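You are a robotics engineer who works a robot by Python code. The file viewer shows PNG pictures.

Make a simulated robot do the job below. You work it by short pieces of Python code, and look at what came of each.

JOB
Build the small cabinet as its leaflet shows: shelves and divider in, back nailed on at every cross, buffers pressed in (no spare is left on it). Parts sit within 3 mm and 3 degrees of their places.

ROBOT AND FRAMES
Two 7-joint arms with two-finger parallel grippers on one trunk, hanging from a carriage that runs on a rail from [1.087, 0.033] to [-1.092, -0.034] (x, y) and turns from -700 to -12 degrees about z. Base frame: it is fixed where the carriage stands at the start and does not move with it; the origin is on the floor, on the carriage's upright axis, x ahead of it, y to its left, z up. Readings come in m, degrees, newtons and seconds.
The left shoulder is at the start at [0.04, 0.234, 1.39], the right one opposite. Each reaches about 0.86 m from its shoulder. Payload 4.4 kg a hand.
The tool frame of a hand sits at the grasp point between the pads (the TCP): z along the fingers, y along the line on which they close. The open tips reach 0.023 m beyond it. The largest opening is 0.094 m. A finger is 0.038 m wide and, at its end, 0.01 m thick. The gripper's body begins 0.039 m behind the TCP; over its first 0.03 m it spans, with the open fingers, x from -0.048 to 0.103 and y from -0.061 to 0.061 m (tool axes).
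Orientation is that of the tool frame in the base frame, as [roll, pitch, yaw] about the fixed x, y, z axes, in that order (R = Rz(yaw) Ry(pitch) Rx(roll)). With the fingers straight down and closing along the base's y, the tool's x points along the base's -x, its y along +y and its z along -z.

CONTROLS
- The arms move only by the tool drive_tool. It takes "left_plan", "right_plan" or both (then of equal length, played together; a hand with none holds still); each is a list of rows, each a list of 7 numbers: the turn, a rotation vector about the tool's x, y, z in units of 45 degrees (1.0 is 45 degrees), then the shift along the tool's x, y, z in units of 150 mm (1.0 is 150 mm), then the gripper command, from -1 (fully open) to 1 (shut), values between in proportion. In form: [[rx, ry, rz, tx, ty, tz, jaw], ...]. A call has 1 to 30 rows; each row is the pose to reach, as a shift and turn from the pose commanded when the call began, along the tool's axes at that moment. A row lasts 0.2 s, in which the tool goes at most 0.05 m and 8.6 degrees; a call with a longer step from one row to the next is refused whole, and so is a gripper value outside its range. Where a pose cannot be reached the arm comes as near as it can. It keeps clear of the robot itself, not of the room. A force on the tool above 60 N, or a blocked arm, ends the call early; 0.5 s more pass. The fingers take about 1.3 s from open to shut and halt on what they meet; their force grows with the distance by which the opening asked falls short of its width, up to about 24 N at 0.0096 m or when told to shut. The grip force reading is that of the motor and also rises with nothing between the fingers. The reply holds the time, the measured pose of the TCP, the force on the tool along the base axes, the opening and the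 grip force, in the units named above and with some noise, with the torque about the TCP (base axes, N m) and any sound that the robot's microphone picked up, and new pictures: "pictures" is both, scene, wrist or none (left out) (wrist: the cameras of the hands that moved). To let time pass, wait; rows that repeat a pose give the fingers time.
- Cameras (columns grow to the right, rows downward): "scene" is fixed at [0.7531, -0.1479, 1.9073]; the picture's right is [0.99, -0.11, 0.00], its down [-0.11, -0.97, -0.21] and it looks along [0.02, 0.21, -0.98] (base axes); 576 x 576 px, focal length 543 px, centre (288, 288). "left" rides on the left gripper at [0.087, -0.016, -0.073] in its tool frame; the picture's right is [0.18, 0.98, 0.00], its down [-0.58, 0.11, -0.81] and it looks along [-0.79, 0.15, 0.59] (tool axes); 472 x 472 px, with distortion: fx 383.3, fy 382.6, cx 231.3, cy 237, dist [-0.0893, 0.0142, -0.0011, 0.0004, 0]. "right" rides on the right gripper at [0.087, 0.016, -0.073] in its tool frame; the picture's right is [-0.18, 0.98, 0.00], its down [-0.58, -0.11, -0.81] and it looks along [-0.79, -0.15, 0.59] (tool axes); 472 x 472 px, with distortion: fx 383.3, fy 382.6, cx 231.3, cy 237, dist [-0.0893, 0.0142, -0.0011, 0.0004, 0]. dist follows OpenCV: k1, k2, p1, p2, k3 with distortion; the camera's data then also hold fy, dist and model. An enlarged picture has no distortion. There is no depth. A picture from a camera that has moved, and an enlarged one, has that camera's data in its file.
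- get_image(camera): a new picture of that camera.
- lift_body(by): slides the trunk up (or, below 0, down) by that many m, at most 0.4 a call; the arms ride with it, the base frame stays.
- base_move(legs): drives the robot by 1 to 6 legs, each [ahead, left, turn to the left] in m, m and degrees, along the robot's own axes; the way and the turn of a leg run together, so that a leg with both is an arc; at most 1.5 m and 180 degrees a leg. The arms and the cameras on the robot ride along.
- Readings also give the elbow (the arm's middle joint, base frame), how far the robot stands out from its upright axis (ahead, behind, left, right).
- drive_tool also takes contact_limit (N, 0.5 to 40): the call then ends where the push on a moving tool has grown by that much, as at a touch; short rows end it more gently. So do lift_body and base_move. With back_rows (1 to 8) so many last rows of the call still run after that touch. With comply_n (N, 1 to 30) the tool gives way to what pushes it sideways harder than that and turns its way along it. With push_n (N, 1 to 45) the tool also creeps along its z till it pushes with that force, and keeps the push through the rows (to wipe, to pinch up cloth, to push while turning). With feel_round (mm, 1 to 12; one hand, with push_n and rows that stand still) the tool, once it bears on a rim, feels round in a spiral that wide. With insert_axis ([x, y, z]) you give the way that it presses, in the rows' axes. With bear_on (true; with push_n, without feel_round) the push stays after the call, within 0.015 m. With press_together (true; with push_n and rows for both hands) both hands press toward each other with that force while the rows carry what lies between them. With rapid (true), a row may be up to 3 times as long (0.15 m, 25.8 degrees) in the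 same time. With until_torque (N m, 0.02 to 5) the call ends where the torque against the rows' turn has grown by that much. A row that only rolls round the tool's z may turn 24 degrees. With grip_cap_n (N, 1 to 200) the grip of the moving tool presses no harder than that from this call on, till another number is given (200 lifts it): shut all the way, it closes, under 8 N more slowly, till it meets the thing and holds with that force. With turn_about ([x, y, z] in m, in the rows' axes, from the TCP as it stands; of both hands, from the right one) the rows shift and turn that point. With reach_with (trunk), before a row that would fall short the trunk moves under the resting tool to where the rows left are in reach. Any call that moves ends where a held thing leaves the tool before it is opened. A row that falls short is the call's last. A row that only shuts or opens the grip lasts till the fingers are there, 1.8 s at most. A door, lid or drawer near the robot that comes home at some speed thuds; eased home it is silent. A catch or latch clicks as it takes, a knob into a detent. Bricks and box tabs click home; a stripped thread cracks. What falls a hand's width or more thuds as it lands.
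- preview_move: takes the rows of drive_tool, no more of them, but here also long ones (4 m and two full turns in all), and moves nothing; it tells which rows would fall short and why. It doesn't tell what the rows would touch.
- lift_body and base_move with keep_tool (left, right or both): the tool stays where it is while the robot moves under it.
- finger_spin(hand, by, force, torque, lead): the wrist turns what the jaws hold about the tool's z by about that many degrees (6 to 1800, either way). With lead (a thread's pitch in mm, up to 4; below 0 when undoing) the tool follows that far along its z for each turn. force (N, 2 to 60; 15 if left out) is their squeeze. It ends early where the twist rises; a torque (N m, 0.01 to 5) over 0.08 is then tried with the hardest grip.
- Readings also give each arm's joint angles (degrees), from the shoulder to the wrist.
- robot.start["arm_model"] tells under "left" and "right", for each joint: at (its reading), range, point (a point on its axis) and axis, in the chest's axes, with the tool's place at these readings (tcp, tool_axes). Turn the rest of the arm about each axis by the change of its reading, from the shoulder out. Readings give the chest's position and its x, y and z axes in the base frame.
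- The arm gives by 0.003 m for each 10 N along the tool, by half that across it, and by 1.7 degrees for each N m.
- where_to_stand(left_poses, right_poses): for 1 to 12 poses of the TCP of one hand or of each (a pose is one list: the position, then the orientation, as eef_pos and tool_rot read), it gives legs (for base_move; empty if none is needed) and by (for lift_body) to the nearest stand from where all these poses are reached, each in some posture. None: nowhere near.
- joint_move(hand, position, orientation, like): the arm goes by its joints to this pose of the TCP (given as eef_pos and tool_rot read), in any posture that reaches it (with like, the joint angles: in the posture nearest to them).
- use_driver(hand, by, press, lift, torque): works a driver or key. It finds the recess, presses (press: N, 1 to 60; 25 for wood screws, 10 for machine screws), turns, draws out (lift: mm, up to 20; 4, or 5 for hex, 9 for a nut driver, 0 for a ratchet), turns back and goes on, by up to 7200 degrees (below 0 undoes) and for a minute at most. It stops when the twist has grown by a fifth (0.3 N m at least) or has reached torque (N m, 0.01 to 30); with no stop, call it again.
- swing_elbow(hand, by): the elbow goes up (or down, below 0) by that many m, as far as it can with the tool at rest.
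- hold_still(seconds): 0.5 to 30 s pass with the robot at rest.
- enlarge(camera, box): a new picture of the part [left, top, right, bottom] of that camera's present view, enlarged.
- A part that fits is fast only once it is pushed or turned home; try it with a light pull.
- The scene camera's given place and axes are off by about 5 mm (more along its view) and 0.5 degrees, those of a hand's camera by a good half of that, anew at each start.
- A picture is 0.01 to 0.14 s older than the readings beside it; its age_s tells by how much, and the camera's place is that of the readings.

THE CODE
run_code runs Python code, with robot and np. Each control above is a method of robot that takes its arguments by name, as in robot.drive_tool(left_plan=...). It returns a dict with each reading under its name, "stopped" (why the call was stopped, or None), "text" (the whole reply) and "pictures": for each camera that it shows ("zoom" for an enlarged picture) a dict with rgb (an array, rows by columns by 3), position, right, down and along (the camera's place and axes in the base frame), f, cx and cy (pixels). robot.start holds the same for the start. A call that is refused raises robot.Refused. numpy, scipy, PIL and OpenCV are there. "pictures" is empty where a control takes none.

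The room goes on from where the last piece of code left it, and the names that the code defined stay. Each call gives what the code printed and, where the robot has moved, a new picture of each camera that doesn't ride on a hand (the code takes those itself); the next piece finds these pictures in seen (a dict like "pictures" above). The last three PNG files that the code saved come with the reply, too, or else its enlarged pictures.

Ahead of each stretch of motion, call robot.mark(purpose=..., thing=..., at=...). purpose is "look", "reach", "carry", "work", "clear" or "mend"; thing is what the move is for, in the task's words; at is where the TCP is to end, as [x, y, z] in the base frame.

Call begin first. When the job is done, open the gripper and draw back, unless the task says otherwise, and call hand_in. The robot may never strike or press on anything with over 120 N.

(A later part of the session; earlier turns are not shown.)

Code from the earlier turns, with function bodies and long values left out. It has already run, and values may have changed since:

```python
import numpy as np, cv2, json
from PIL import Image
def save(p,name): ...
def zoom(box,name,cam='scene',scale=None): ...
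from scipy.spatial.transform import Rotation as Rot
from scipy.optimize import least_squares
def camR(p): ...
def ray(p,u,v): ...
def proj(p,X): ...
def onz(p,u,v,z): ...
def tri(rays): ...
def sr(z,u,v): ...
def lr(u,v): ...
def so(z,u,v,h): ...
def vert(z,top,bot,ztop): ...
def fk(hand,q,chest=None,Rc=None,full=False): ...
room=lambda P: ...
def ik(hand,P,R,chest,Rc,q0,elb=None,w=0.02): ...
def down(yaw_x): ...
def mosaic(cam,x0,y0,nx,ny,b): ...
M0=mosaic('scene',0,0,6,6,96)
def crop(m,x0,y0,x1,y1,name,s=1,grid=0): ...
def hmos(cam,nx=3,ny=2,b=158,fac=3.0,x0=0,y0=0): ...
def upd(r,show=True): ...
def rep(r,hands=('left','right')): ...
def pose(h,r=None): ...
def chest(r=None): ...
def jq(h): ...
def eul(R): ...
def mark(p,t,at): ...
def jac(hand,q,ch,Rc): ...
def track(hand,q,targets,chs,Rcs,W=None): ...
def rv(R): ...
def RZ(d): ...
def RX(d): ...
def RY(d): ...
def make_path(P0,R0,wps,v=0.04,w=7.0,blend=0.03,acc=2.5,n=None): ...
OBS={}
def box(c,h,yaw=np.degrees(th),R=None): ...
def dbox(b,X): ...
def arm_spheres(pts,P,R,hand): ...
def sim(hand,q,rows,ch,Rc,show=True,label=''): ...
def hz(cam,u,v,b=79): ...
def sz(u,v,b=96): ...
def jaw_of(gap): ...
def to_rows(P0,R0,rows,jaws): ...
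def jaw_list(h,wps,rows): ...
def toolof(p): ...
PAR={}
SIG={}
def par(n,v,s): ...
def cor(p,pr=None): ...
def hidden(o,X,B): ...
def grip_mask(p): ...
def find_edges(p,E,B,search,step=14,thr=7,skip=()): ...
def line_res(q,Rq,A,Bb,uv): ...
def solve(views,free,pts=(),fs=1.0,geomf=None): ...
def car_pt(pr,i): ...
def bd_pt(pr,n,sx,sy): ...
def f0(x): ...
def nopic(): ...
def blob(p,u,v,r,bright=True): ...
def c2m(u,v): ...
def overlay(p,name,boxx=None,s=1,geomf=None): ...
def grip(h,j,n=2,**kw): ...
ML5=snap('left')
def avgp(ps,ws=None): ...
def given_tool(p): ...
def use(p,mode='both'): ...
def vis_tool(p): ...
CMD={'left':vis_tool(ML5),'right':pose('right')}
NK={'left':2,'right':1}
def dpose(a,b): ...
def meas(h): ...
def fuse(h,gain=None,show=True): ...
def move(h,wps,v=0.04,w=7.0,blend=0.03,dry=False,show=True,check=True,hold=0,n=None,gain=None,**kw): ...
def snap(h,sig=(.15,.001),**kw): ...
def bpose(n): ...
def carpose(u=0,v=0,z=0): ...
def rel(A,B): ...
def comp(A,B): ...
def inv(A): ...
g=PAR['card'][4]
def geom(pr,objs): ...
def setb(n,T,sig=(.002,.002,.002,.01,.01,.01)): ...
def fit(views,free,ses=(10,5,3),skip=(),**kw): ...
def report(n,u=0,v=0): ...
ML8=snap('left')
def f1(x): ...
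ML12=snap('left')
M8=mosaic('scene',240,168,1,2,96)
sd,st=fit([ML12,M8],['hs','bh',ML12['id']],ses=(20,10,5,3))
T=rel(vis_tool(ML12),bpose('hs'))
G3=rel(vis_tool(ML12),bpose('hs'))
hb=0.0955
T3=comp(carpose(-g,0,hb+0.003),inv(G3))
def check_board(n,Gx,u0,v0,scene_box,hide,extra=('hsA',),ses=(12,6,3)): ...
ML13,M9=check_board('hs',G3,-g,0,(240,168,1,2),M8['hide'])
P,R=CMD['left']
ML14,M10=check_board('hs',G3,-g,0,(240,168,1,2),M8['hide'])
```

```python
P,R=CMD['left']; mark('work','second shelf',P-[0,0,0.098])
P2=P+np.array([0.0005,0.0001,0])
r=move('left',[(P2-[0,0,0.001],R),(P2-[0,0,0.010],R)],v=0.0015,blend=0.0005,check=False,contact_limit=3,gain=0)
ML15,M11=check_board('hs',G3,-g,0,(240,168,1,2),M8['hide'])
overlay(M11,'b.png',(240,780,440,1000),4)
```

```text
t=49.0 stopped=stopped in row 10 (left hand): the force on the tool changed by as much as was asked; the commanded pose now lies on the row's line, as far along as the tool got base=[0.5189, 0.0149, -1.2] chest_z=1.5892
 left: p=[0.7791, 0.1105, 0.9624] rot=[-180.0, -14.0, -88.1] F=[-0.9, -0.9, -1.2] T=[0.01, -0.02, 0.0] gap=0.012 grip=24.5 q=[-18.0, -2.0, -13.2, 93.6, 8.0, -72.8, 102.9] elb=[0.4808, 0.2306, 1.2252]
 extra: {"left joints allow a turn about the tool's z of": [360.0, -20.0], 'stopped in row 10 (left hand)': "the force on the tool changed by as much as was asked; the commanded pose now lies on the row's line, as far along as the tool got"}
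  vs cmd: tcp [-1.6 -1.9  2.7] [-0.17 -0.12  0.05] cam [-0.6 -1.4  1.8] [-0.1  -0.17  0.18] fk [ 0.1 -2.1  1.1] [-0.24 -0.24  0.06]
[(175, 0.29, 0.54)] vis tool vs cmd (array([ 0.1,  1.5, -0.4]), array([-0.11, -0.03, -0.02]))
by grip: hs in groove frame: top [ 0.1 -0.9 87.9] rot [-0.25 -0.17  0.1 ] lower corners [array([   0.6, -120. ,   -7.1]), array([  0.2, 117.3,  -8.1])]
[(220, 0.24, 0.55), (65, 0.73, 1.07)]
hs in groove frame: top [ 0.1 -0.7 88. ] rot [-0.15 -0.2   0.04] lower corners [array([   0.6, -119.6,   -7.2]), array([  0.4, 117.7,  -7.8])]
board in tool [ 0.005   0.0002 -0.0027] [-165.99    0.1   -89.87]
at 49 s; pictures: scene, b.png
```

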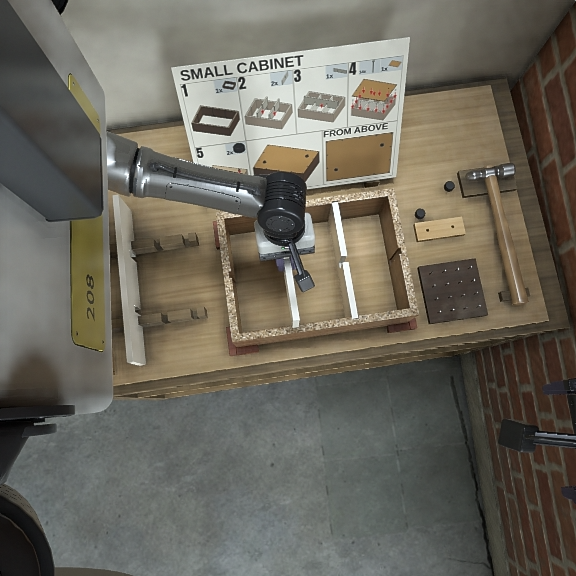

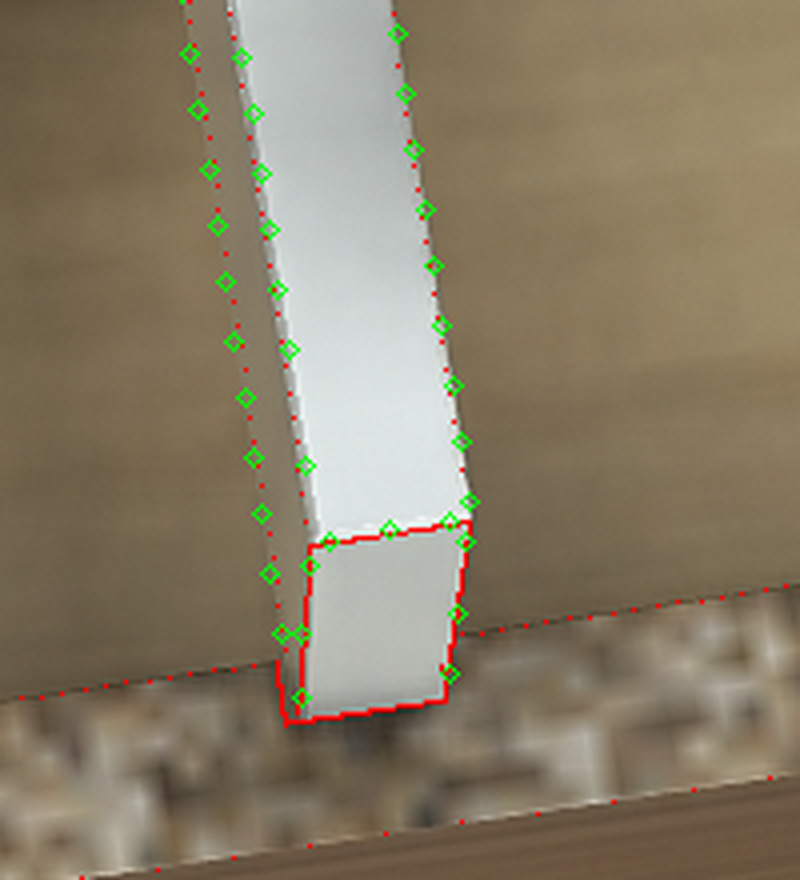

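```python
P,R=CMD['left']
P2=P+np.array([-0.0004,0.0006,0])
r=move('left',[(P2-[0,0,0.0005],R),(P2-[0,0,0.012],R)],v=0.002,blend=0.0005,check=False,contact_limit=4,gain=0)
ML15,M11=check_board('hs',G3,-g,0,(240,168,1,2),M8['hide'])
overlay(M11,'b.png',(240,780,440,1000),4)
```

```text
t=51.0 stopped=None base=[0.5189, 0.0149, -1.2] chest_z=1.5892
 left: p=[0.778, 0.1122, 0.9492] rot=[-179.7, -14.1, -88.2] F=[1.3, -0.9, -1.0] T=[-0.02, -0.11, -0.1] gap=0.012 grip=23.9 q=[-17.6, -1.9, -13.0, 91.2, 8.2, -70.6, 102.3] elb=[0.4805, 0.2293, 1.2225]
 extra: {"left joints allow a turn about the tool's z of": [360.0, -30.0]}
  vs cmd: tcp [-1.2  0.9 -0.8] [-0.12 -0.27 -0.09] cam [ 0.4  1.2 -0.5] [-0.04 -0.23 -0.11] fk [ 1.3  0.9 -0.7] [ 0.   -0.38 -0.15]
[(149, 0.24, 0.48)] vis tool vs cmd (array([-0.1,  2.5, -0. ]), array([-0.11, -0.21, -0.13]))
by grip: hs in groove frame: top [-0.5  0.7 76.3] rot [-0.25 -0.35 -0.02] lower corners [array([   0.1, -118.4,  -18.7]), array([  0.1, 118.9, -19.8])]
[(193, 0.23, 0.53), (66, 0.83, 1.09)]
hs in groove frame: top [-0.6  0.9 76.2] rot [-0.11 -0.44 -0.12] lower corners [array([  -0.1, -118. ,  -19.1]), array([  0.4, 119.4, -19.5])]
board in tool [ 0.0049  0.0002 -0.0027] [-165.98    0.13  -89.85]
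at 51 s; pictures: scene, b.png
```

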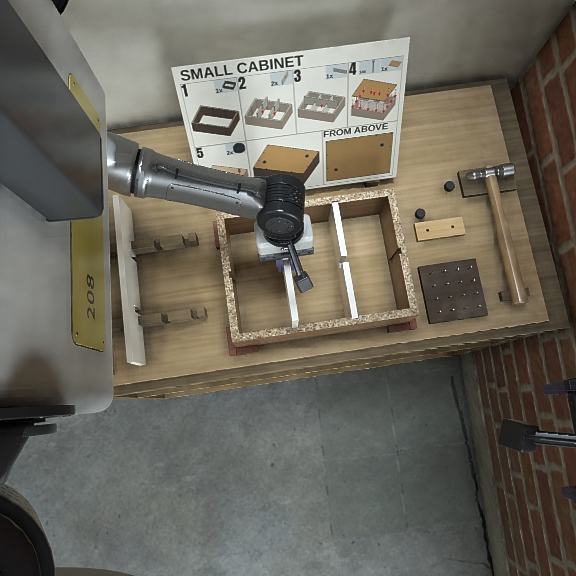

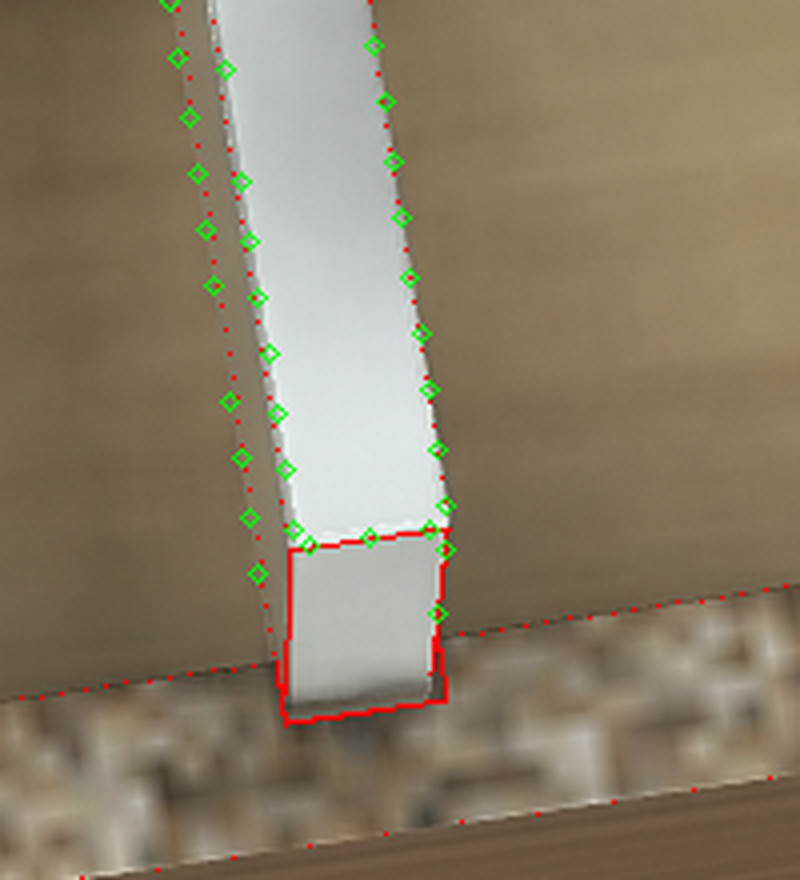

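```python
P,R=CMD['left']
P2=P+np.array([0.0004,-0.0003,0])
r=move('left',[(P2-[0,0,0.005],R),(P2-[0,0,0.0795],R)],v=0.005,blend=0.002,check=False,contact_limit=10,gain=0)
M12=mosaic('scene',240,168,2,2,96); M12['objs']=('car','hs','hsA'); M12['skip']=('c',); M12['thr']=3.5
setb('hs',carpose(-g,0,-0.002),sig=(.002,.002,.001,.005,.005,.005))
overlay(M12,'b.png')
```

```text
t=55.5 stopped=stopped in row 19 (left hand): the force on the tool changed by as much as was asked; the commanded pose now lies on the row's line, as far along as the tool got base=[0.5189, 0.0149, -1.2] chest_z=1.5891
 left: p=[0.7795, 0.1098, 0.8726] rot=[-180.0, -14.0, -88.0] F=[0.4, -2.4, -2.2] T=[0.07, -0.03, 0.01] gap=0.012 grip=23.6 q=[-11.7, -3.2, -11.7, 71.2, 9.7, -57.2, 98.9] elb=[0.5199, 0.2234, 1.2185]
 extra: {"left joints allow a turn about the tool's z of": [360.0, -30.0], 'stopped in row 19 (left hand)': "the force on the tool changed by as much as was asked; the commanded pose now lies on the row's line, as far along as the tool got"}
  vs cmd: tcp [-0.1 -1.2  2.1] [-0.03  0.02  0.04] cam [ 0.2 -1.1  2.5] [0.17 0.03 0.01] fk [ 1.1 -1.   2. ] [-0.08 -0.08 -0.04]
at 56 s; pictures: scene, b.png
```

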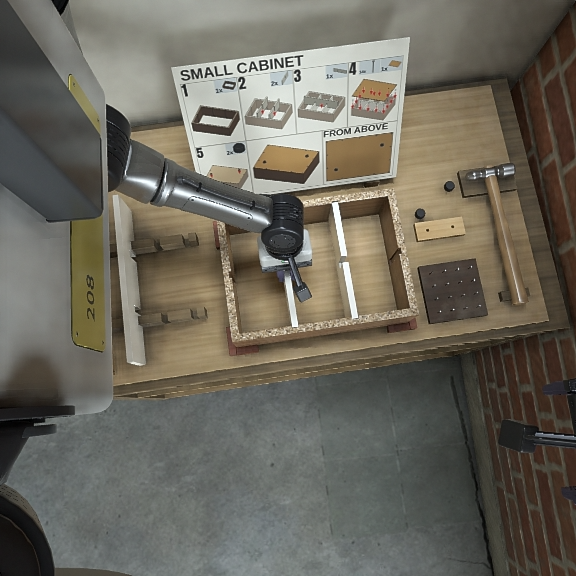

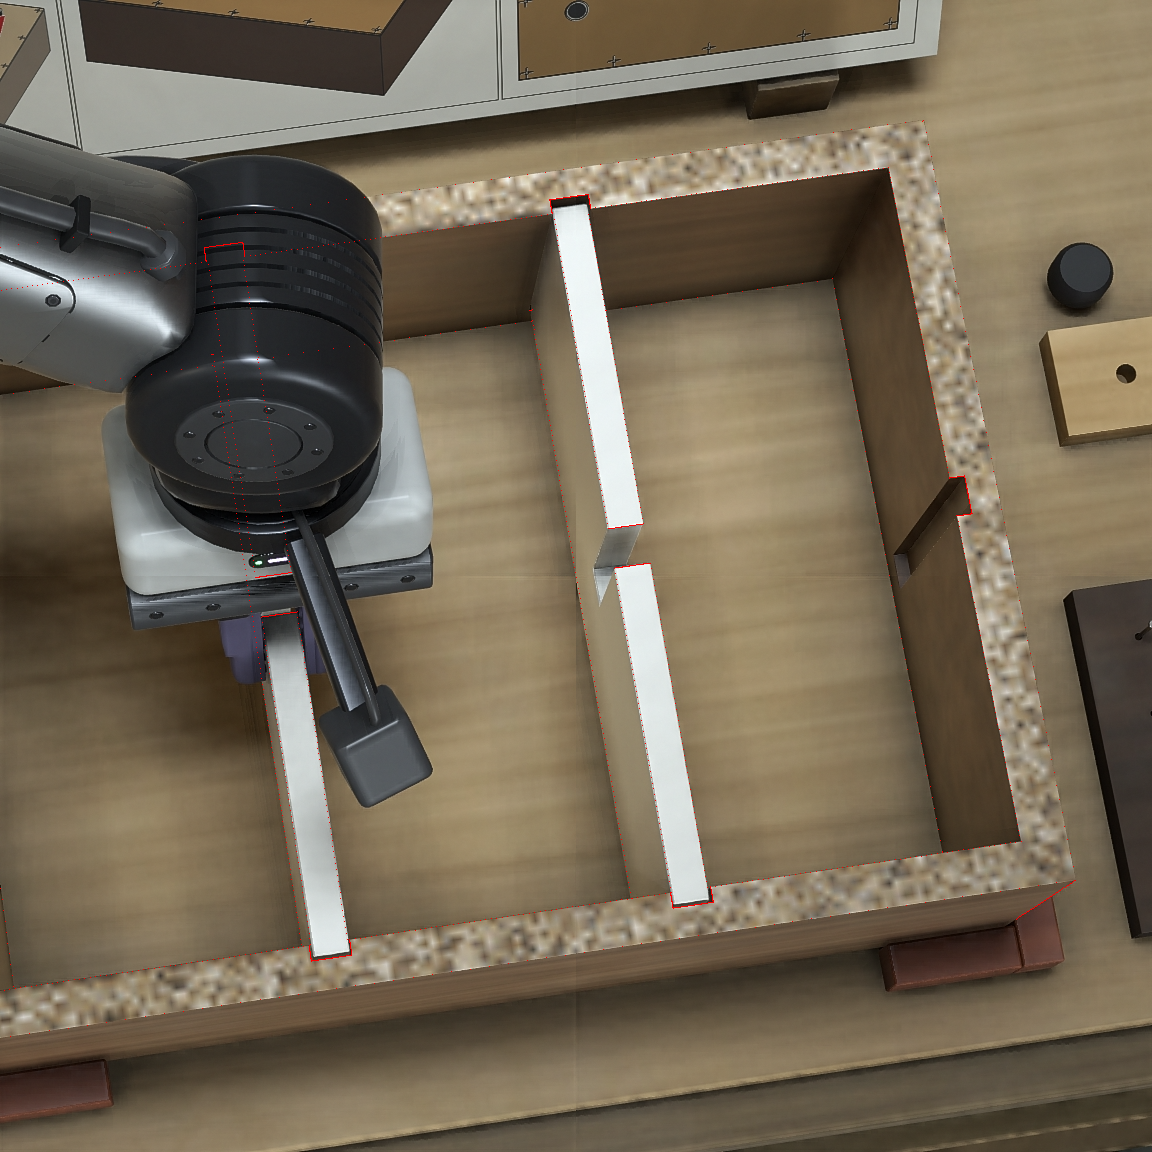

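```python
def cross_center(p,u,v,r=22):
    x0,y0=int(u-r),int(v-r); g_=p['rgb'][y0:y0+2*r+1,x0:x0+2*r+1].astype(float)[...,0]
    d=np.clip(np.median(g_)*0.75-g_,0,None); yy,xx=np.mgrid[:d.shape[0],:d.shape[1]]
    return np.array([(d*xx).sum()/d.sum()+x0,(d*yy).sum()/d.sum()+y0])
# panel frame in the rack: x normal (cross side), y along, z up
obs=[((-.1725,.1225),(107,1079)),((-.1725,.042),(221,1098)),((-.1725,-.042),(321,1114)),((-.1725,-.1225),(403,1129)),((-.09,.1225),(87,776)),((0,.1225),(67,459)),((0,-.1225),(363,636)),((.1725,-.1225),(326,174)),((-.125,-.06),(328,972)),((-.18,.13),(93,1105)),((-.18,-.13),(409,1149))]
def f2(x):
    R=Rot.from_euler('xyz',x[3:6]).as_matrix(); X=np.array([x[:3]+R@[0,a,b] for (a,b),_ in obs])
    return np.r_[(proj(cor(M0),X)-np.array([uv for _,uv in obs])-[280,1100]).ravel(),x[3]*1000]
s=least_squares(f2,[0.403,0.125,0.905,0,0,0.032]); print(s.x,np.degrees(s.x[3:]),s.fun.round(1))
BK=(s.x[:3],Rot.from_euler('xyz',s.x[3:6]).as_matrix()); print('top centre',BK[0]+BK[1]@[0,0,.13],'bottom',BK[0]+BK[1]@[0,0,-.13])
a=np.hstack([crop(M0,350,2150,420,2220,None,10),crop(M0,650,2200,720,2270,None,10)]); Image.fromarray(a).save('a.png')
c,Rc=chest(); Pd=np.array([0.4613,0.1289,0.872])
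for elb in [(0.3,0.0,1.3),(0.3,0.1,1.3),(0.3,0.15,1.3),(0.3,0.26,1.3)]:
    q,e,ea,pts=ik('left',Pd,down(-88.1),c,Rc,jq('left'),np.array(elb)); ax=fk('left',q,c,Rc,True)[3][5]
    fa=(pts[3]-pts[5]); fa/=np.linalg.norm(fa); print(q.round(0),pts[3],'wrist axis',ax,'forearm',fa,round(e,4))
```

```text
[ 0.4011  0.1268  0.9034  0.0009 -0.0151  0.0309] [ 0.0516 -0.8655  1.7681] [-1.6 -0.3 -1.5 -0.4 -1.   0.3 -0.8 -1.1 -0.2  0.   0.2 -0.3 -0.   0.5  0.   0.2  0.3 -0.8  2.5  0.1  2.1  2.   0.9]
top centre [0.3991 0.1266 1.0333] bottom [0.403  0.127  0.7734]
[-48. -23.  10.  80. -15. -29.  82.] [0.3289 0.114  1.3326] wrist axis [ 0.1714 -0.9852  0.    ] forearm [-0.4048 -0.0456  0.9132] 0.0
[-48. -22.   9.  80. -15. -30.  84.] [0.3272 0.1183 1.332 ] wrist axis [ 0.1402 -0.9901  0.    ] forearm [-0.4102 -0.0324  0.9114] 0.0
[-48. -15.  -1.  80. -20. -32.  99.] [0.316  0.1584 1.3254] wrist axis [-0.1281 -0.9917 -0.    ] forearm [-0.4443  0.0901  0.8913] 0.0
[-45.   1. -23.  80. -24. -39. 129.] [0.323  0.2511 1.3039] wrist axis [-0.6087 -0.7933 -0.    ] forearm [-0.4229  0.3737  0.8255] 0.0
at 56 s; pictures: a.png
```

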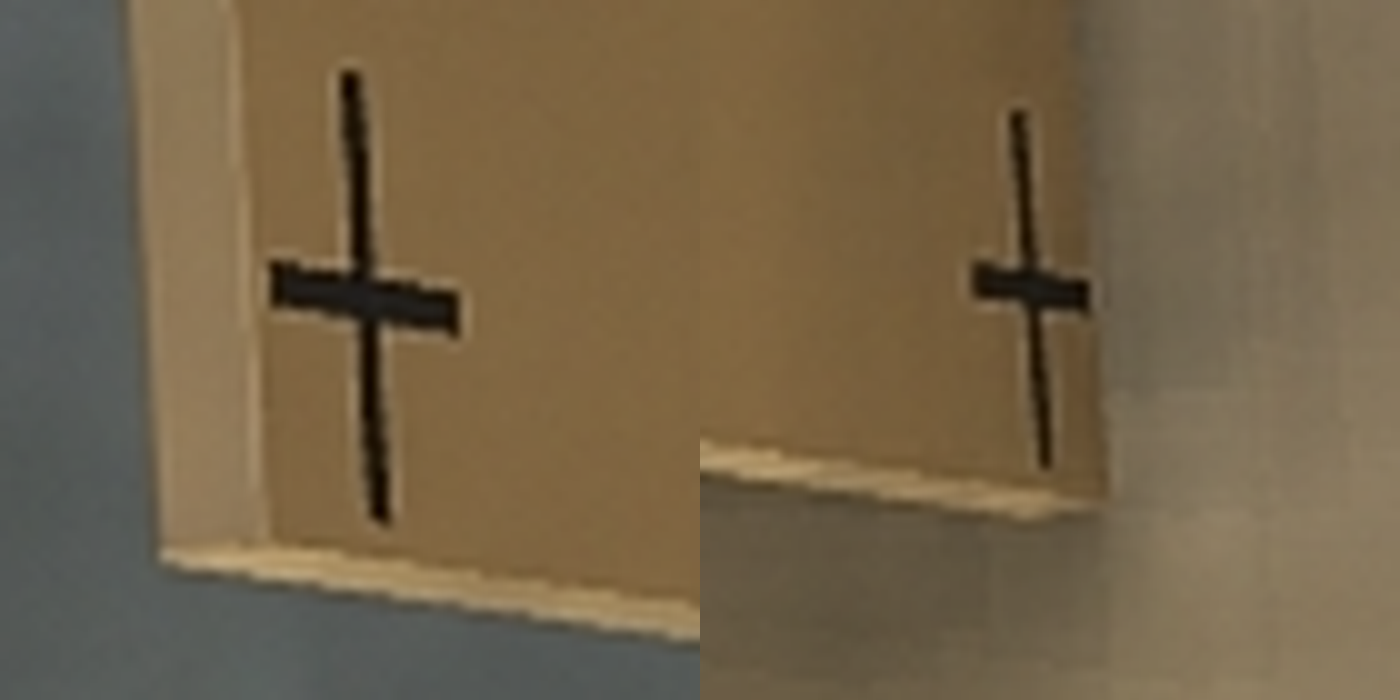

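```python
OBS['back']=box(BK[0]-[0.0015,0,0],[0.0015,0.18,0.13],R=BK[1])
P,R=CMD['left']; Rg=down(np.degrees(PAR['dv'][3])-90)
mark('clear','second shelf',P+[0,0,0.09])
grip('left',jaw_of(0.036),1)
move('left',[(P+[0,0.008,0.04],R),(P+[-0.03,0.012,0.095],Rg)],blend=0.02,show=False)
Pw=np.array([0.495,0.129,0.955])
q,e,ea,pts=ik('left',Pw,Rg,c,Rc,jq('left'),np.array((0.3,0.16,1.3))); print(q.round(1),pts[3])
q0=jq('left')
for t_ in np.linspace(0,1,6):
    Pq,Rq,pts,_=fk('left',q0+(q-q0)*t_,c,Rc,True); X,r_,nm=arm_spheres(pts,Pq,Rq,'left'); d=dbox(OBS['back'],X)-r_
    print(Pq,np.round(eul(Rq),0),round(d.min(),3),nm[d.argmin()])
QW=q
M13=mosaic('scene',240,168,2,2,96); M13['objs']=('car','hs','hsA'); M13['skip']=('c',); M13['thr']=3.5; overlay(M13,'b.png',s=0.7)
```

```text
t=56.3 stopped=None base=[0.5189, 0.0149, -1.2] chest_z=1.5893
 left: p=[0.7797, 0.1113, 0.8725] rot=[-180.0, -13.9, -88.0] F=[0.0, 0.0, 0.3] T=[0.0, -0.01, 0.0] gap=0.0359 grip=0.1 q=[-11.7, -3.1, -11.7, 71.1, 9.8, -57.2, 98.8] elb=[0.5199, 0.2234, 1.2185]
 extra: {'left_mean force': [-0.23, -1.15, -0.79], 'right_mean force': [0.09, 0.15, 0.0], "left joints allow a turn about the tool's z of": [360.0, -30.0]}
sim 6 rows q [-22.  -4. -16.  97. -10. -77. 109.] elb [0.454 0.217 1.233] err 0.0 0.0 margin 19.0 j 2 {'carcass': (0.032, 'body')}
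[-56.  -11.8  -8.7 101.6 -18.9 -47.4 101.3] [0.2801 0.1749 1.3591]
[0.7502 0.1223 0.9656] [180.  -0. -88.] 0.122 elbow
[0.7001 0.1207 0.9528] [-180.   -1.  -88.] 0.131 elbow
[0.6491 0.1206 0.9453] [-180.   -1.  -88.] 0.141 fore
[0.5976 0.1221 0.9431] [-180.   -1.  -88.] 0.129 fore
[0.5461 0.1249 0.9463] [-180.   -1.  -88.] 0.096 body
[0.495 0.129 0.955] [180.   0. -88.] 0.045 body
at 58 s; pictures: scene, b.png
```

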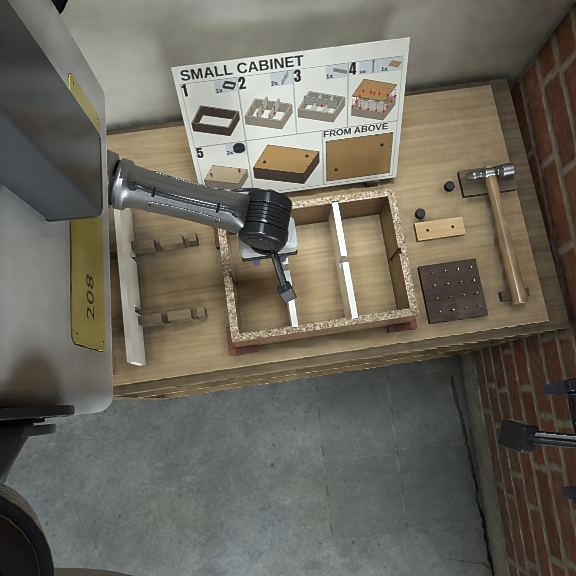

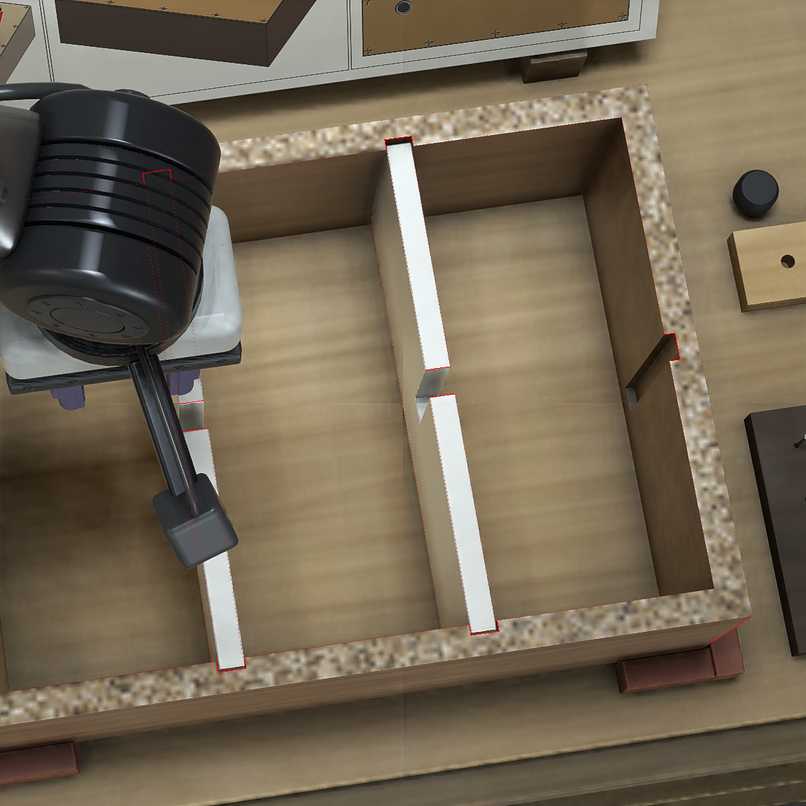

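```python
setb('hsB',carpose(-g,0,-0.002),sig=(.002,.002,.002,.005,.005,.005))
ML16=snap('left'); ML16['objs']=('car','hsB','hsA'); ML16['hide']=ML8['hide']; ML16['thr']=4
mark('reach','divider',[0.4613,0.129,0.866])
r=upd(robot.joint_move(hand='left',position=[float(x) for x in Pw],orientation=eul(Rg),like=[float(x) for x in QW]),False); rep(r,['left'])
CMD['left']=(Pw,Rg); NK['left']=3; fuse('left')
M14=mosaic('scene',216,168,2,2,96); M14['objs']=('car','hsB','hsA'); M14['thr']=4
sd,st=fit([ML16,M14],['hsA','hsB',ML16['id']],ses=(10,5,3)); print(st); report('hsA',g); report('hsB',-g)
ML17=snap('left'); ML17['objs']=('dv',); ML17['hide']=ML8['hide']; overlay(ML17,'a.png',s=0.8); overlay(M14,'b.png')
```

```text
Traceback (most recent call last):
  File "code43", line 5, in <module>
    r=upd(robot.joint_move(hand='left',position=[float(x) for x in Pw],orientation=eul(Rg),like=[float(x) for x in QW]),False); rep(r,['left'])
          ~~~~~~~~~~~~~~~~^^^^^^^^^^^^^^^^^^^^^^^^^^^^^^^^^^^^^^^^^^^^^^^^^^^^^^^^^^^^^^^^^^^^^^^^^^^^^^^^^^^^^^^^^^^^^
Refused: it found no way there; nothing moved
at 58 s; pictures: scene, 292_zoom.png, 293_zoom.png, 294_zoom.png
```

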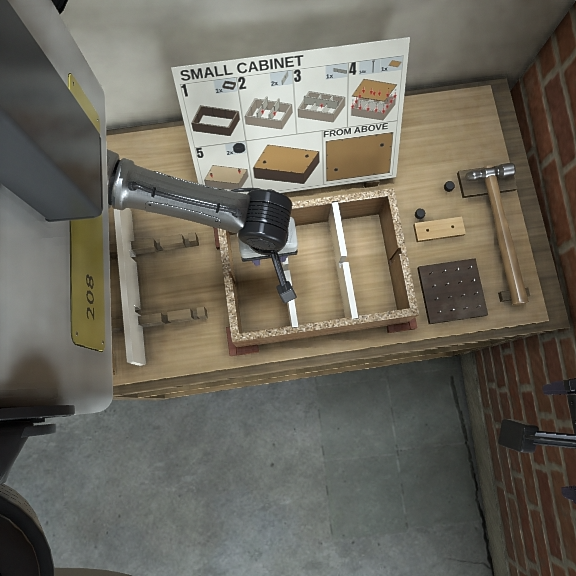

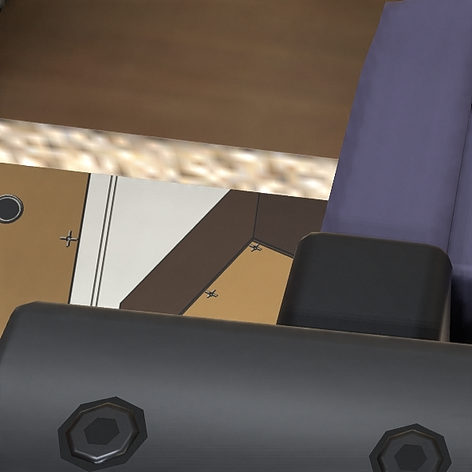

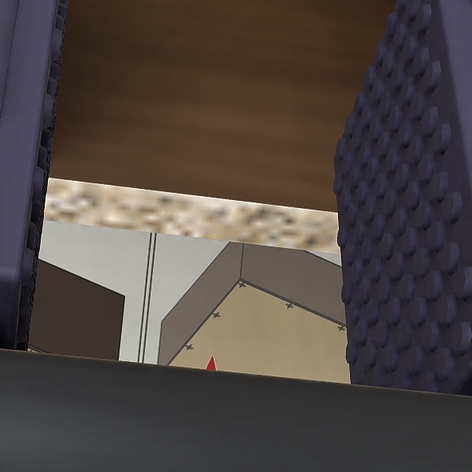

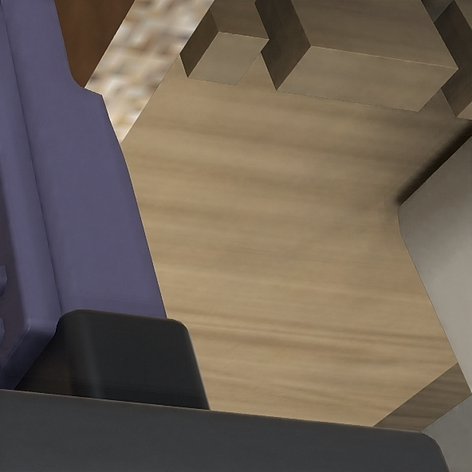

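```python
def wrist_clear(hand,q,c,Rc):
    Pq,Rq,pts,axs=fk(hand,q,c,Rc,True); a=axs[5]; fa=pts[3]-pts[5]; fa/=np.linalg.norm(fa); b1=np.cross(a,fa); b1/=np.linalg.norm(b1); b2=np.cross(a,b1)
    an=np.linspace(0,2*np.pi,36); ring=np.outer(np.cos(an),b1)+np.outer(np.sin(an),b2)
    X=np.vstack([pts[5]+ring*rr+a*hh for rr,hh in ((.041,.038),(.041,-.038),(.033,.046),(.033,-.046))])
    F=np.vstack([pts[5]+fa*t_+(np.outer(np.cos(an),b1)*0.034+np.outer(np.sin(an),a)*0.038) for t_ in (0.04,0.06,0.08,0.11)])
    return round(dbox(OBS['back'],X).min(),4),round(dbox(OBS['back'],F).min(),4),a.round(2)
for Ry,lab in ((Rg,'-y'),):
  for mid in ([(0.50,0.129,0.955)],[(0.62,0.05,0.955),(0.50,0.129,0.955)],[(0.62,0.2,0.955),(0.50,0.129,0.955)]):
    wps=[(np.array(m_),Ry) for m_ in mid]+[(np.array([0.4613,0.129,0.92]),Ry),(np.array([0.4613,0.129,0.868]),Ry)]
    rows=make_path(*CMD['left'],wps); q=sim('left',jq('left'),rows,c,Rc); print(wrist_clear('left',q,c,Rc))
nopic()
```

```text
12 rows q [-46.  -2. -18.  79. -24. -37. 124.] elb [0.32  0.231 1.307] err 0.0 0.0 margin 14.0 j 1 {'back': (0.004, 'wrist')}
(np.float64(0.007), np.float64(0.0205), array([-0.53, -0.85, -0.  ]))
 13 rows q [-45.  -1. -20.  79. -24. -38. 126.] elb [0.323 0.24  1.304] err 0.0 0.0 margin 14.0 j 1 {'back': (0.004, 'wrist')}
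(np.float64(0.0066), np.float64(0.0203), array([-0.57, -0.82, -0.  ]))
 13 rows q [-46.  -4. -15.  79. -24. -36. 121.] elb [0.319 0.221 1.309] err 0.0 0.0 margin 13.0 j 1 {'back': (0.004, 'wrist')}
(np.float64(0.0076), np.float64(0.0206), array([-0.48, -0.88, -0.  ]))
at 58 s; pictures: z.png
```

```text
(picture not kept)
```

```python
move('left',[((0.50,0.131,0.95),Rg,jaw_of(0.03)),((0.466,0.129,0.925),Rg),((0.4625,0.129,0.90),Rg)],v=0.035,blend=0.02)
M14=mosaic('scene',216,168,2,2,96); M14['objs']=('car','hsB','hsA'); M14['thr']=4
sd,st=fit([ML16,M14],['hsA','hsB',ML16['id']],ses=(10,5,3)); print(st); report('hsA',g); report('hsB',-g)
ML17=snap('left'); ML17['objs']=('dv',); ML17['hide']=ML8['hide']; overlay(ML17,'a.png',s=0.8); overlay(M14,'b.png')
M15=mosaic('scene',96,180,1,2,96); M15['objs']=('dv',); overlay(M15,'c.png')
```

```text
sim 12 rows q [-50.  -1. -19.  87. -23. -41. 122.] elb [0.301 0.237 1.325] err 0.0 0.0 margin 14.0 j 1 {'back': (0.012, 'wrist')}
t=60.9 stopped=None base=[0.5189, 0.0149, -1.2] chest_z=1.5893
 left: p=[0.4611, 0.1306, 0.9003] rot=[-179.9, 0.2, -88.3] F=[0.8, -0.5, 0.7] T=[0.01, -0.01, -0.01] gap=0.0301 grip=0.1 q=[-50.0, -1.7, -17.8, 87.3, -22.9, -41.1, 121.1] elb=[0.2978, 0.236, 1.3267]
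 extra: {"left joints allow a turn about the tool's z of": [360.0, -20.0]}
  vs cmd: tcp [-1.4  1.6  0.3] [ 0.2  -0.09 -0.16] cam [-0.2  2.6  0.8] [ 0.24 -0.04 -0.02] fk [ 0.4  2.8 -0.1] [ 0.17 -0.15 -0.13]
[(204, 0.31, 0.51), (710, 0.16, 0.37)]
hsA in groove frame: top [ 0.1 -0.  -3.7] rot [-0.11  0.19 -0.02] lower corners [array([  -0.3, -118.9,  -99. ]), array([ -0.2, 118.4, -99.5])]
hsB in groove frame: top [ 0.2  0.3 -4.3] rot [-0.4   0.02  0.11] lower corners [array([   0.4, -119. ,  -99. ]), array([  -0. ,  118.3, -100.6])]
at 61 s; pictures: scene, a.png, b.png, c.png
```

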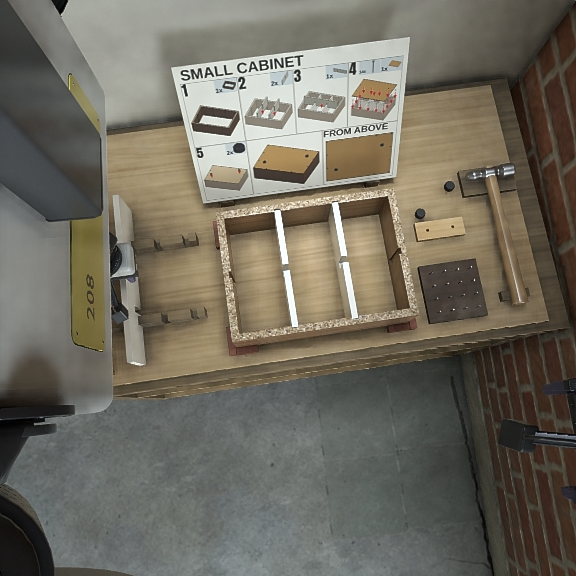

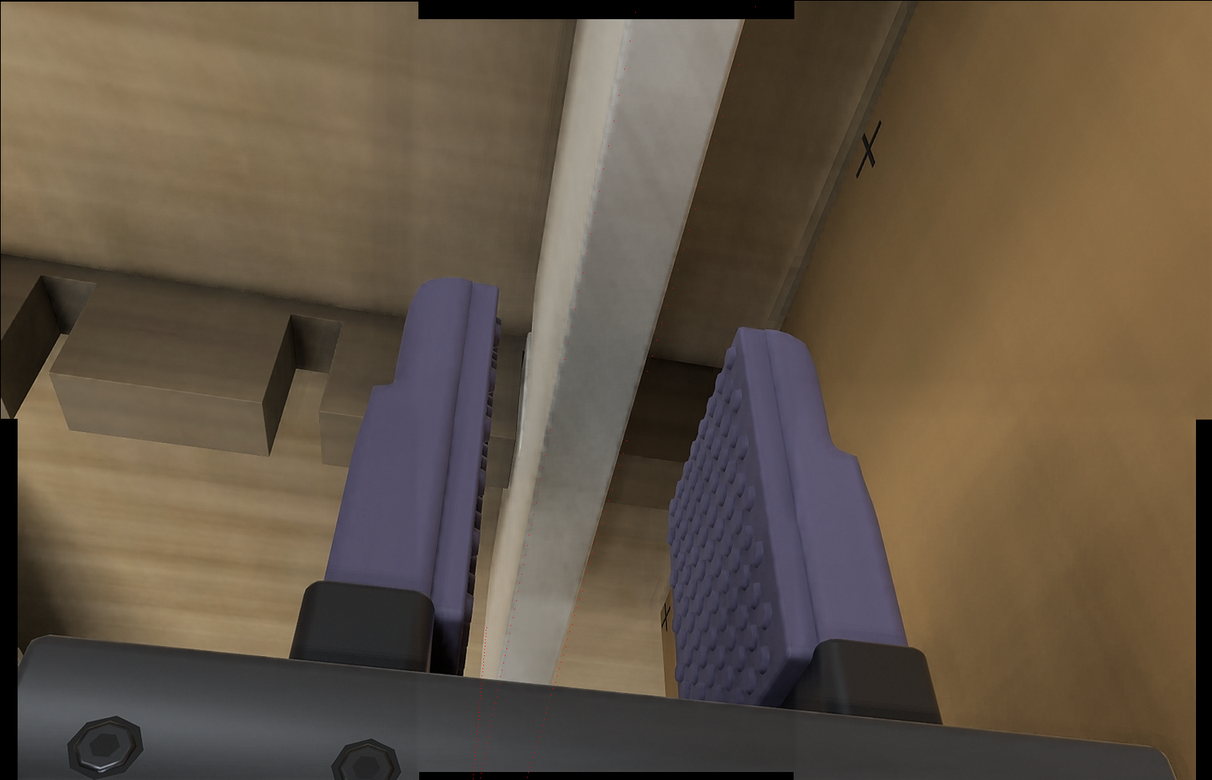

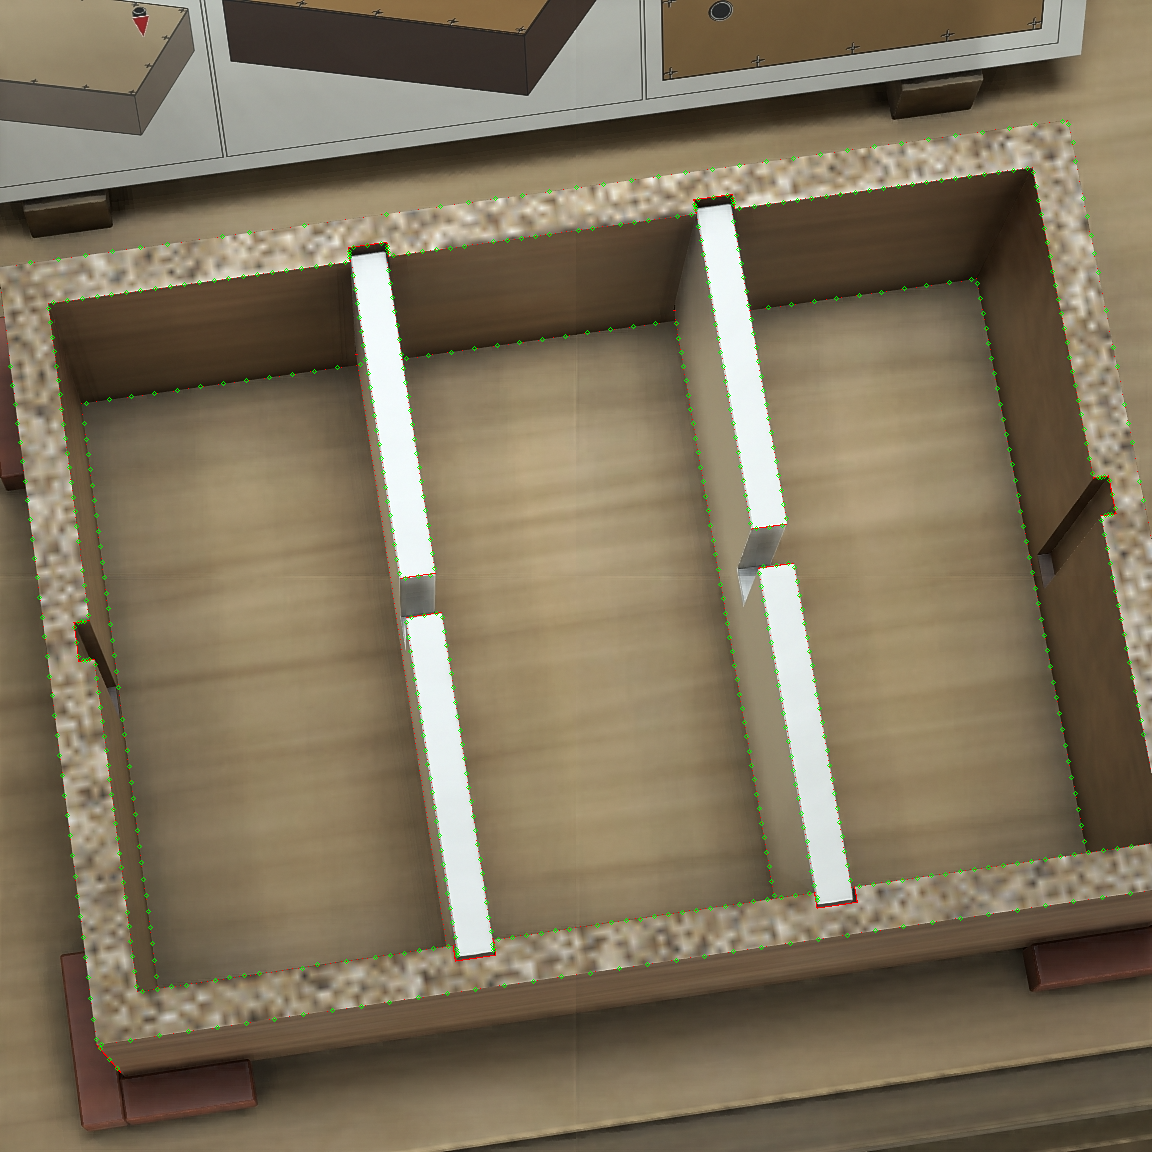

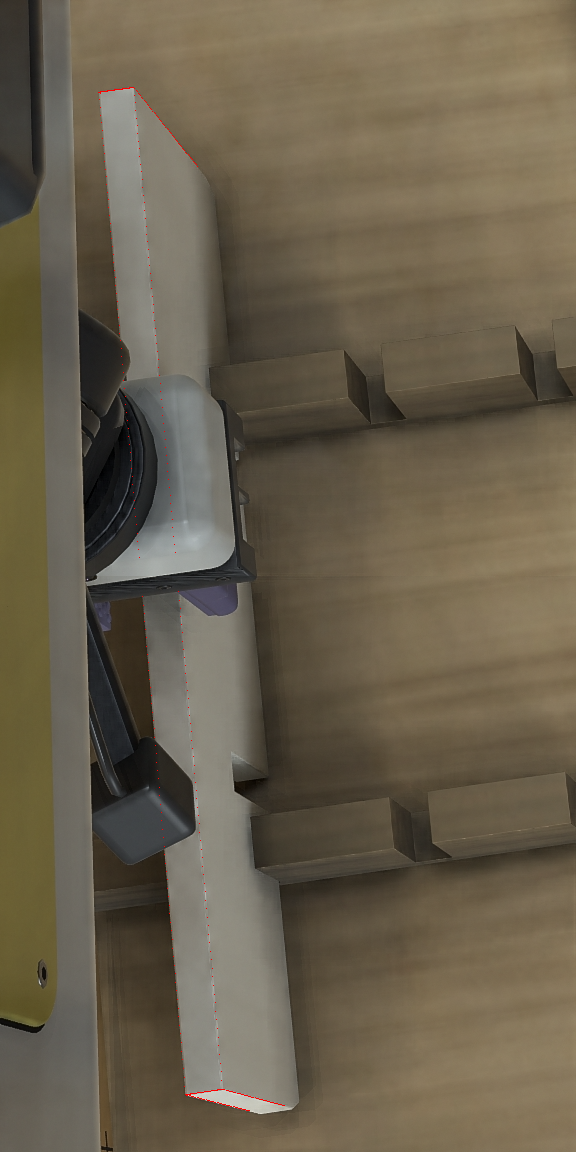

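```python
sd,st=fit([ML17],[ML17['id']],ses=(12,6,3)); print(st,dpose(vis_tool(ML17),CMD['left']))
CMD['left']=avgp([vis_tool(ML17),CMD['left']])
Rgb=Rot.from_euler('xyz',[180,0.1,-89.9],degrees=True).as_matrix()
Gd=(np.array([0,0.0002,-0.011]),Rgb)
Tg=comp(bpose('dv'),inv(Gd)); print(Tg[0],eul(Tg[1]))
move('left',[(Tg[0]+[0,0,0.015],Tg[1],jaw_of(0.026)),(Tg[0],Tg[1],jaw_of(0.02))],v=0.015,blend=0.008,gain=0)
grip('left',1.0,1)
ML18=snap('left'); ML18['objs']=('dv',); ML18['hide']=ML5['hide']; overlay(ML18,'a.png',s=0.6)
P,R=CMD['left']; Gd=rel(CMD['left'],bpose('dv'))
Rd=carpose()[1]@RZ(-90)
hov=comp((carpose(0,0,hb+0.006)[0],Rd),inv(Gd)); print(hov[0],eul(hov[1]))
wps=[(P+[0.002,0,0.045],R),(P+[0.03,0,0.135],R),(np.array([0.66,0.11,hov[0][2]+0.03]),RZ(-25)@R),(hov[0]+[0,0,0.03],hov[1]),hov]
rows=make_path(P,R,wps,v=0.035,blend=0.02)
for row in rows:
    T=comp(row[:2],Gd); X=np.array([T[0]+T[1]@[0,y_,z_] for y_ in np.linspace(-.169,.169,9) for z_ in (0,-hb)])
    print(row[0].round(3),{k_:round(dbox(OBS[k_],X).min(),3) for k_ in ('back','leaflet','carcass')})
move('left',wps,v=0.035,blend=0.02,dry=True)
```

```text
[(54, 1.02, 1.4)] (array([-0.7,  1. ,  2. ]), array([ 0.08, -0.07,  0.12]))
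[0.4615 0.1289 0.8598] [-179.97168697382008, -4.94156009585292e-05, -88.04488939708457]
sim 6 rows q [-45.  -3. -17.  76. -24. -36. 123.] elb [0.326 0.226 1.303] err 0.0 0.0 margin 16.0 j 1 {'back': (0.004, 'wrist')}
t=62.6 stopped=None base=[0.5189, 0.0149, -1.2] chest_z=1.5896
 left: p=[0.4622, 0.1295, 0.8609] rot=[-179.9, -0.2, -88.3] F=[-0.2, -0.5, 0.2] T=[0.02, 0.04, 0.0] gap=0.0207 grip=0.1 q=[-44.4, -2.4, -17.4, 76.4, -23.5, -35.8, 123.4] elb=[0.3271, 0.2283, 1.3027]
 extra: {"left joints allow a turn about the tool's z of": [360.0, -20.0]}
  vs cmd: tcp [0.7 0.6 1.1] [-0.2  -0.08 -0.25] cam [1.7 0.2 0. ] [-0.32 -0.12 -0.11] fk [ 2.6  0.6 -0.1] [-0.31 -0.12 -0.29]
t=63.3 stopped=None base=[0.5189, 0.0149, -1.2] chest_z=1.5896
 left: p=[0.4623, 0.1301, 0.8598] rot=[-179.8, 0.2, -88.3] F=[-0.5, 1.4, -0.8] T=[-0.04, 0.03, -0.01] gap=0.012 grip=24.1 q=[-44.5, -2.8, -17.0, 76.2, -24.3, -35.9, 123.7] elb=[0.3264, 0.2275, 1.3052]
 extra: {'left_mean force': [0.07, 0.05, -0.04], 'right_mean force': [-0.09, 0.07, -0.07], "left joints allow a turn about the tool's z of": [360.0, -20.0]}
[0.8376 0.1107 0.968 ] [179.90000015230834, 0.0001745327479863072, -178.04665810132627]
[0.462 0.129 0.867] {'back': np.float64(0.059), 'leaflet': np.float64(0.159), 'carcass': np.float64(0.192)}
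[0.463 0.129 0.887] {'back': np.float64(0.06), 'leaflet': np.float64(0.157), 'carcass': np.float64(0.191)}
[0.468 0.129 0.92 ] {'back': np.float64(0.066), 'leaflet': np.float64(0.151), 'carcass': np.float64(0.186)}
[0.478 0.129 0.952] {'back': np.float64(0.076), 'leaflet': np.float64(0.142), 'carcass': np.float64(0.176)}
[0.489 0.129 0.983] {'back': np.float64(0.088), 'leaflet': np.float64(0.133), 'carcass': np.float64(0.166)}
[0.515 0.126 0.995] {'back': np.float64(0.104), 'leaflet': np.float64(0.102), 'carcass': np.float64(0.138)}
[0.548 0.123 0.996] {'back': np.float64(0.123), 'leaflet': np.float64(0.064), 'carcass': np.float64(0.095)}
[0.582 0.119 0.997] {'back': np.float64(0.142), 'leaflet': np.float64(0.051), 'carcass': np.float64(0.056)}
[0.616 0.115 0.997] {'back': np.float64(0.161), 'leaflet': np.float64(0.059), 'carcass': np.float64(0.035)}
[0.649 0.111 0.998] {'back': np.float64(0.18), 'leaflet': np.float64(0.068), 'carcass': np.float64(0.035)}
[0.673 0.11  0.998] {'back': np.float64(0.188), 'leaflet': np.float64(0.077), 'carcass': np.float64(0.036)}
[0.691 0.11  0.998] {'back': np.float64(0.189), 'leaflet': np.float64(0.087), 'carcass': np.float64(0.035)}
[0.71  0.11  0.998] {'back': np.float64(0.193), 'leaflet': np.float64(0.098), 'carcass': np.float64(0.035)}
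[0.728 0.11  0.998] {'back': np.float64(0.197), 'leaflet': np.float64(0.111), 'carcass': np.float64(0.035)}
[0.747 0.11  0.998] {'back': np.float64(0.204), 'leaflet': np.float64(0.126), 'carcass': np.float64(0.035)}
[0.765 0.11  0.998] {'back': np.float64(0.212), 'leaflet': np.float64(0.141), 'carcass': np.float64(0.035)}
[0.784 0.111 0.998] {'back': np.float64(0.223), 'leaflet': np.float64(0.157), 'carcass': np.float64(0.035)}
[0.802 0.111 0.998] {'back': np.float64(0.236), 'leaflet': np.float64(0.174), 'carcass': np.float64(0.035)}
[0.821 0.111 0.998] {'back': np.float64(0.251), 'leaflet': np.float64(0.192), 'carcass': np.float64(0.035)}
[0.835 0.111 0.991] {'back': np.float64(0.265), 'leaflet': np.float64(0.202), 'carcass': np.float64(0.028)}
[0.838 0.111 0.975] {'back': np.float64(0.267), 'leaflet': np.float64(0.197), 'carcass': np.float64(0.012)}
[0.838 0.111 0.968] {'back': np.float64(0.266), 'leaflet': np.float64(0.194), 'carcass': np.float64(0.006)}
sim 22 rows q [  1.  13. -41.  87.  10. -79.  43.] elb [0.598 0.313 1.22 ] err 0.0 0.0 margin 9.0 j 1 {'back': (0.005, 'wrist')}
at 63 s; pictures: scene, a.png
```

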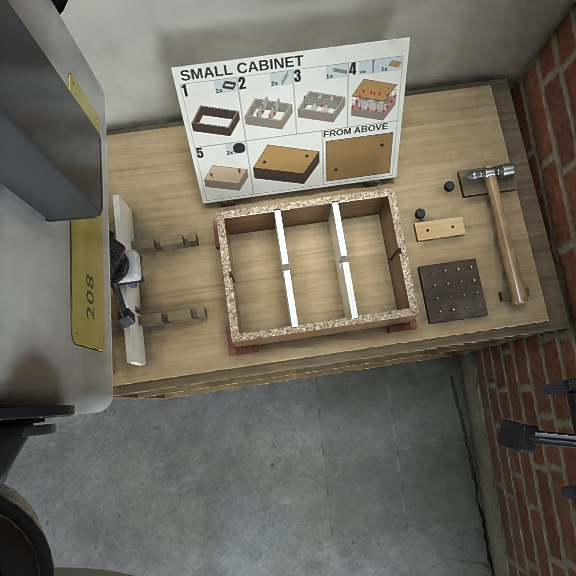

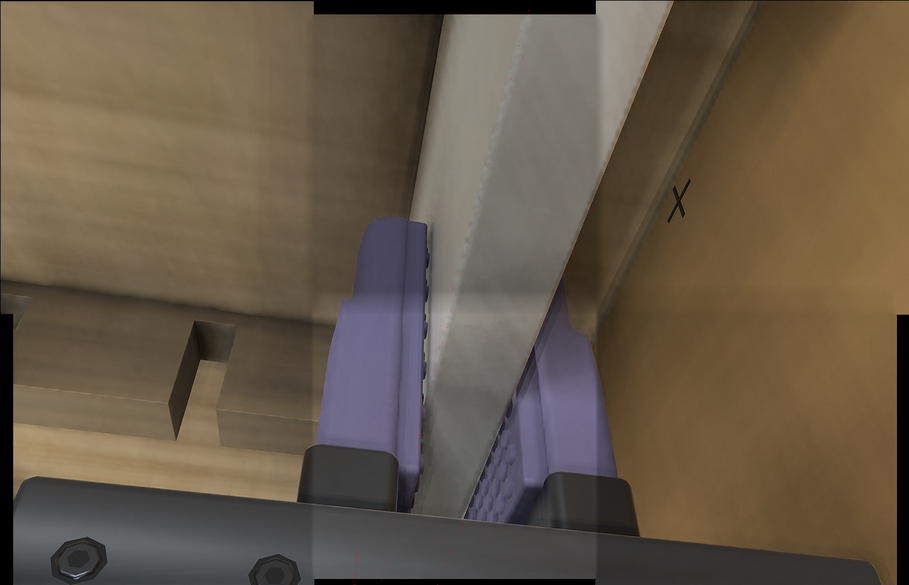

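```python
mark('carry','divider',hov[0]-[0,0,0.104])
move('left',wps,v=0.035,blend=0.02,check=False,gain=0,hold=1)
ML19=snap('left'); ML19['objs']=('car','hd','hsA','hsB'); ML19['hide']=ML5['hide']; ML19['thr']=3.5
M16=mosaic('scene',216,192,2,1,96); M16['objs']=('car','hd'); M16['skip']=('c',); M16['thr']=3.5
setb('hd',comp(CMD['left'],Gd)); overlay(ML19,'a.png',s=0.8); overlay(M16,'b.png')
```

```text
t=68.4 stopped=None base=[0.5189, 0.0149, -1.2] chest_z=1.5899
 left: p=[0.8397, 0.1096, 0.9676] rot=[179.8, -0.3, -178.1] F=[-0.2, 0.1, -2.6] T=[0.03, -0.04, 0.01] gap=0.012 grip=23.2 q=[0.8, 12.3, -40.3, 86.6, 10.0, -79.7, 42.2] elb=[0.5989, 0.3108, 1.2206]
 extra: {"left joints allow a turn about the tool's z of": [290.0, -100.0]}
  vs cmd: tcp [ 2.1 -1.1 -0.4] [ 0.09  0.3  -0.05] cam [ 1.7  0.4 -0.1] [ 0.16  0.19 -0.  ] fk [ 3.1  0.  -0.4] [ 0.16  0.24 -0.08]
at 68 s; pictures: scene, a.png, b.png
```

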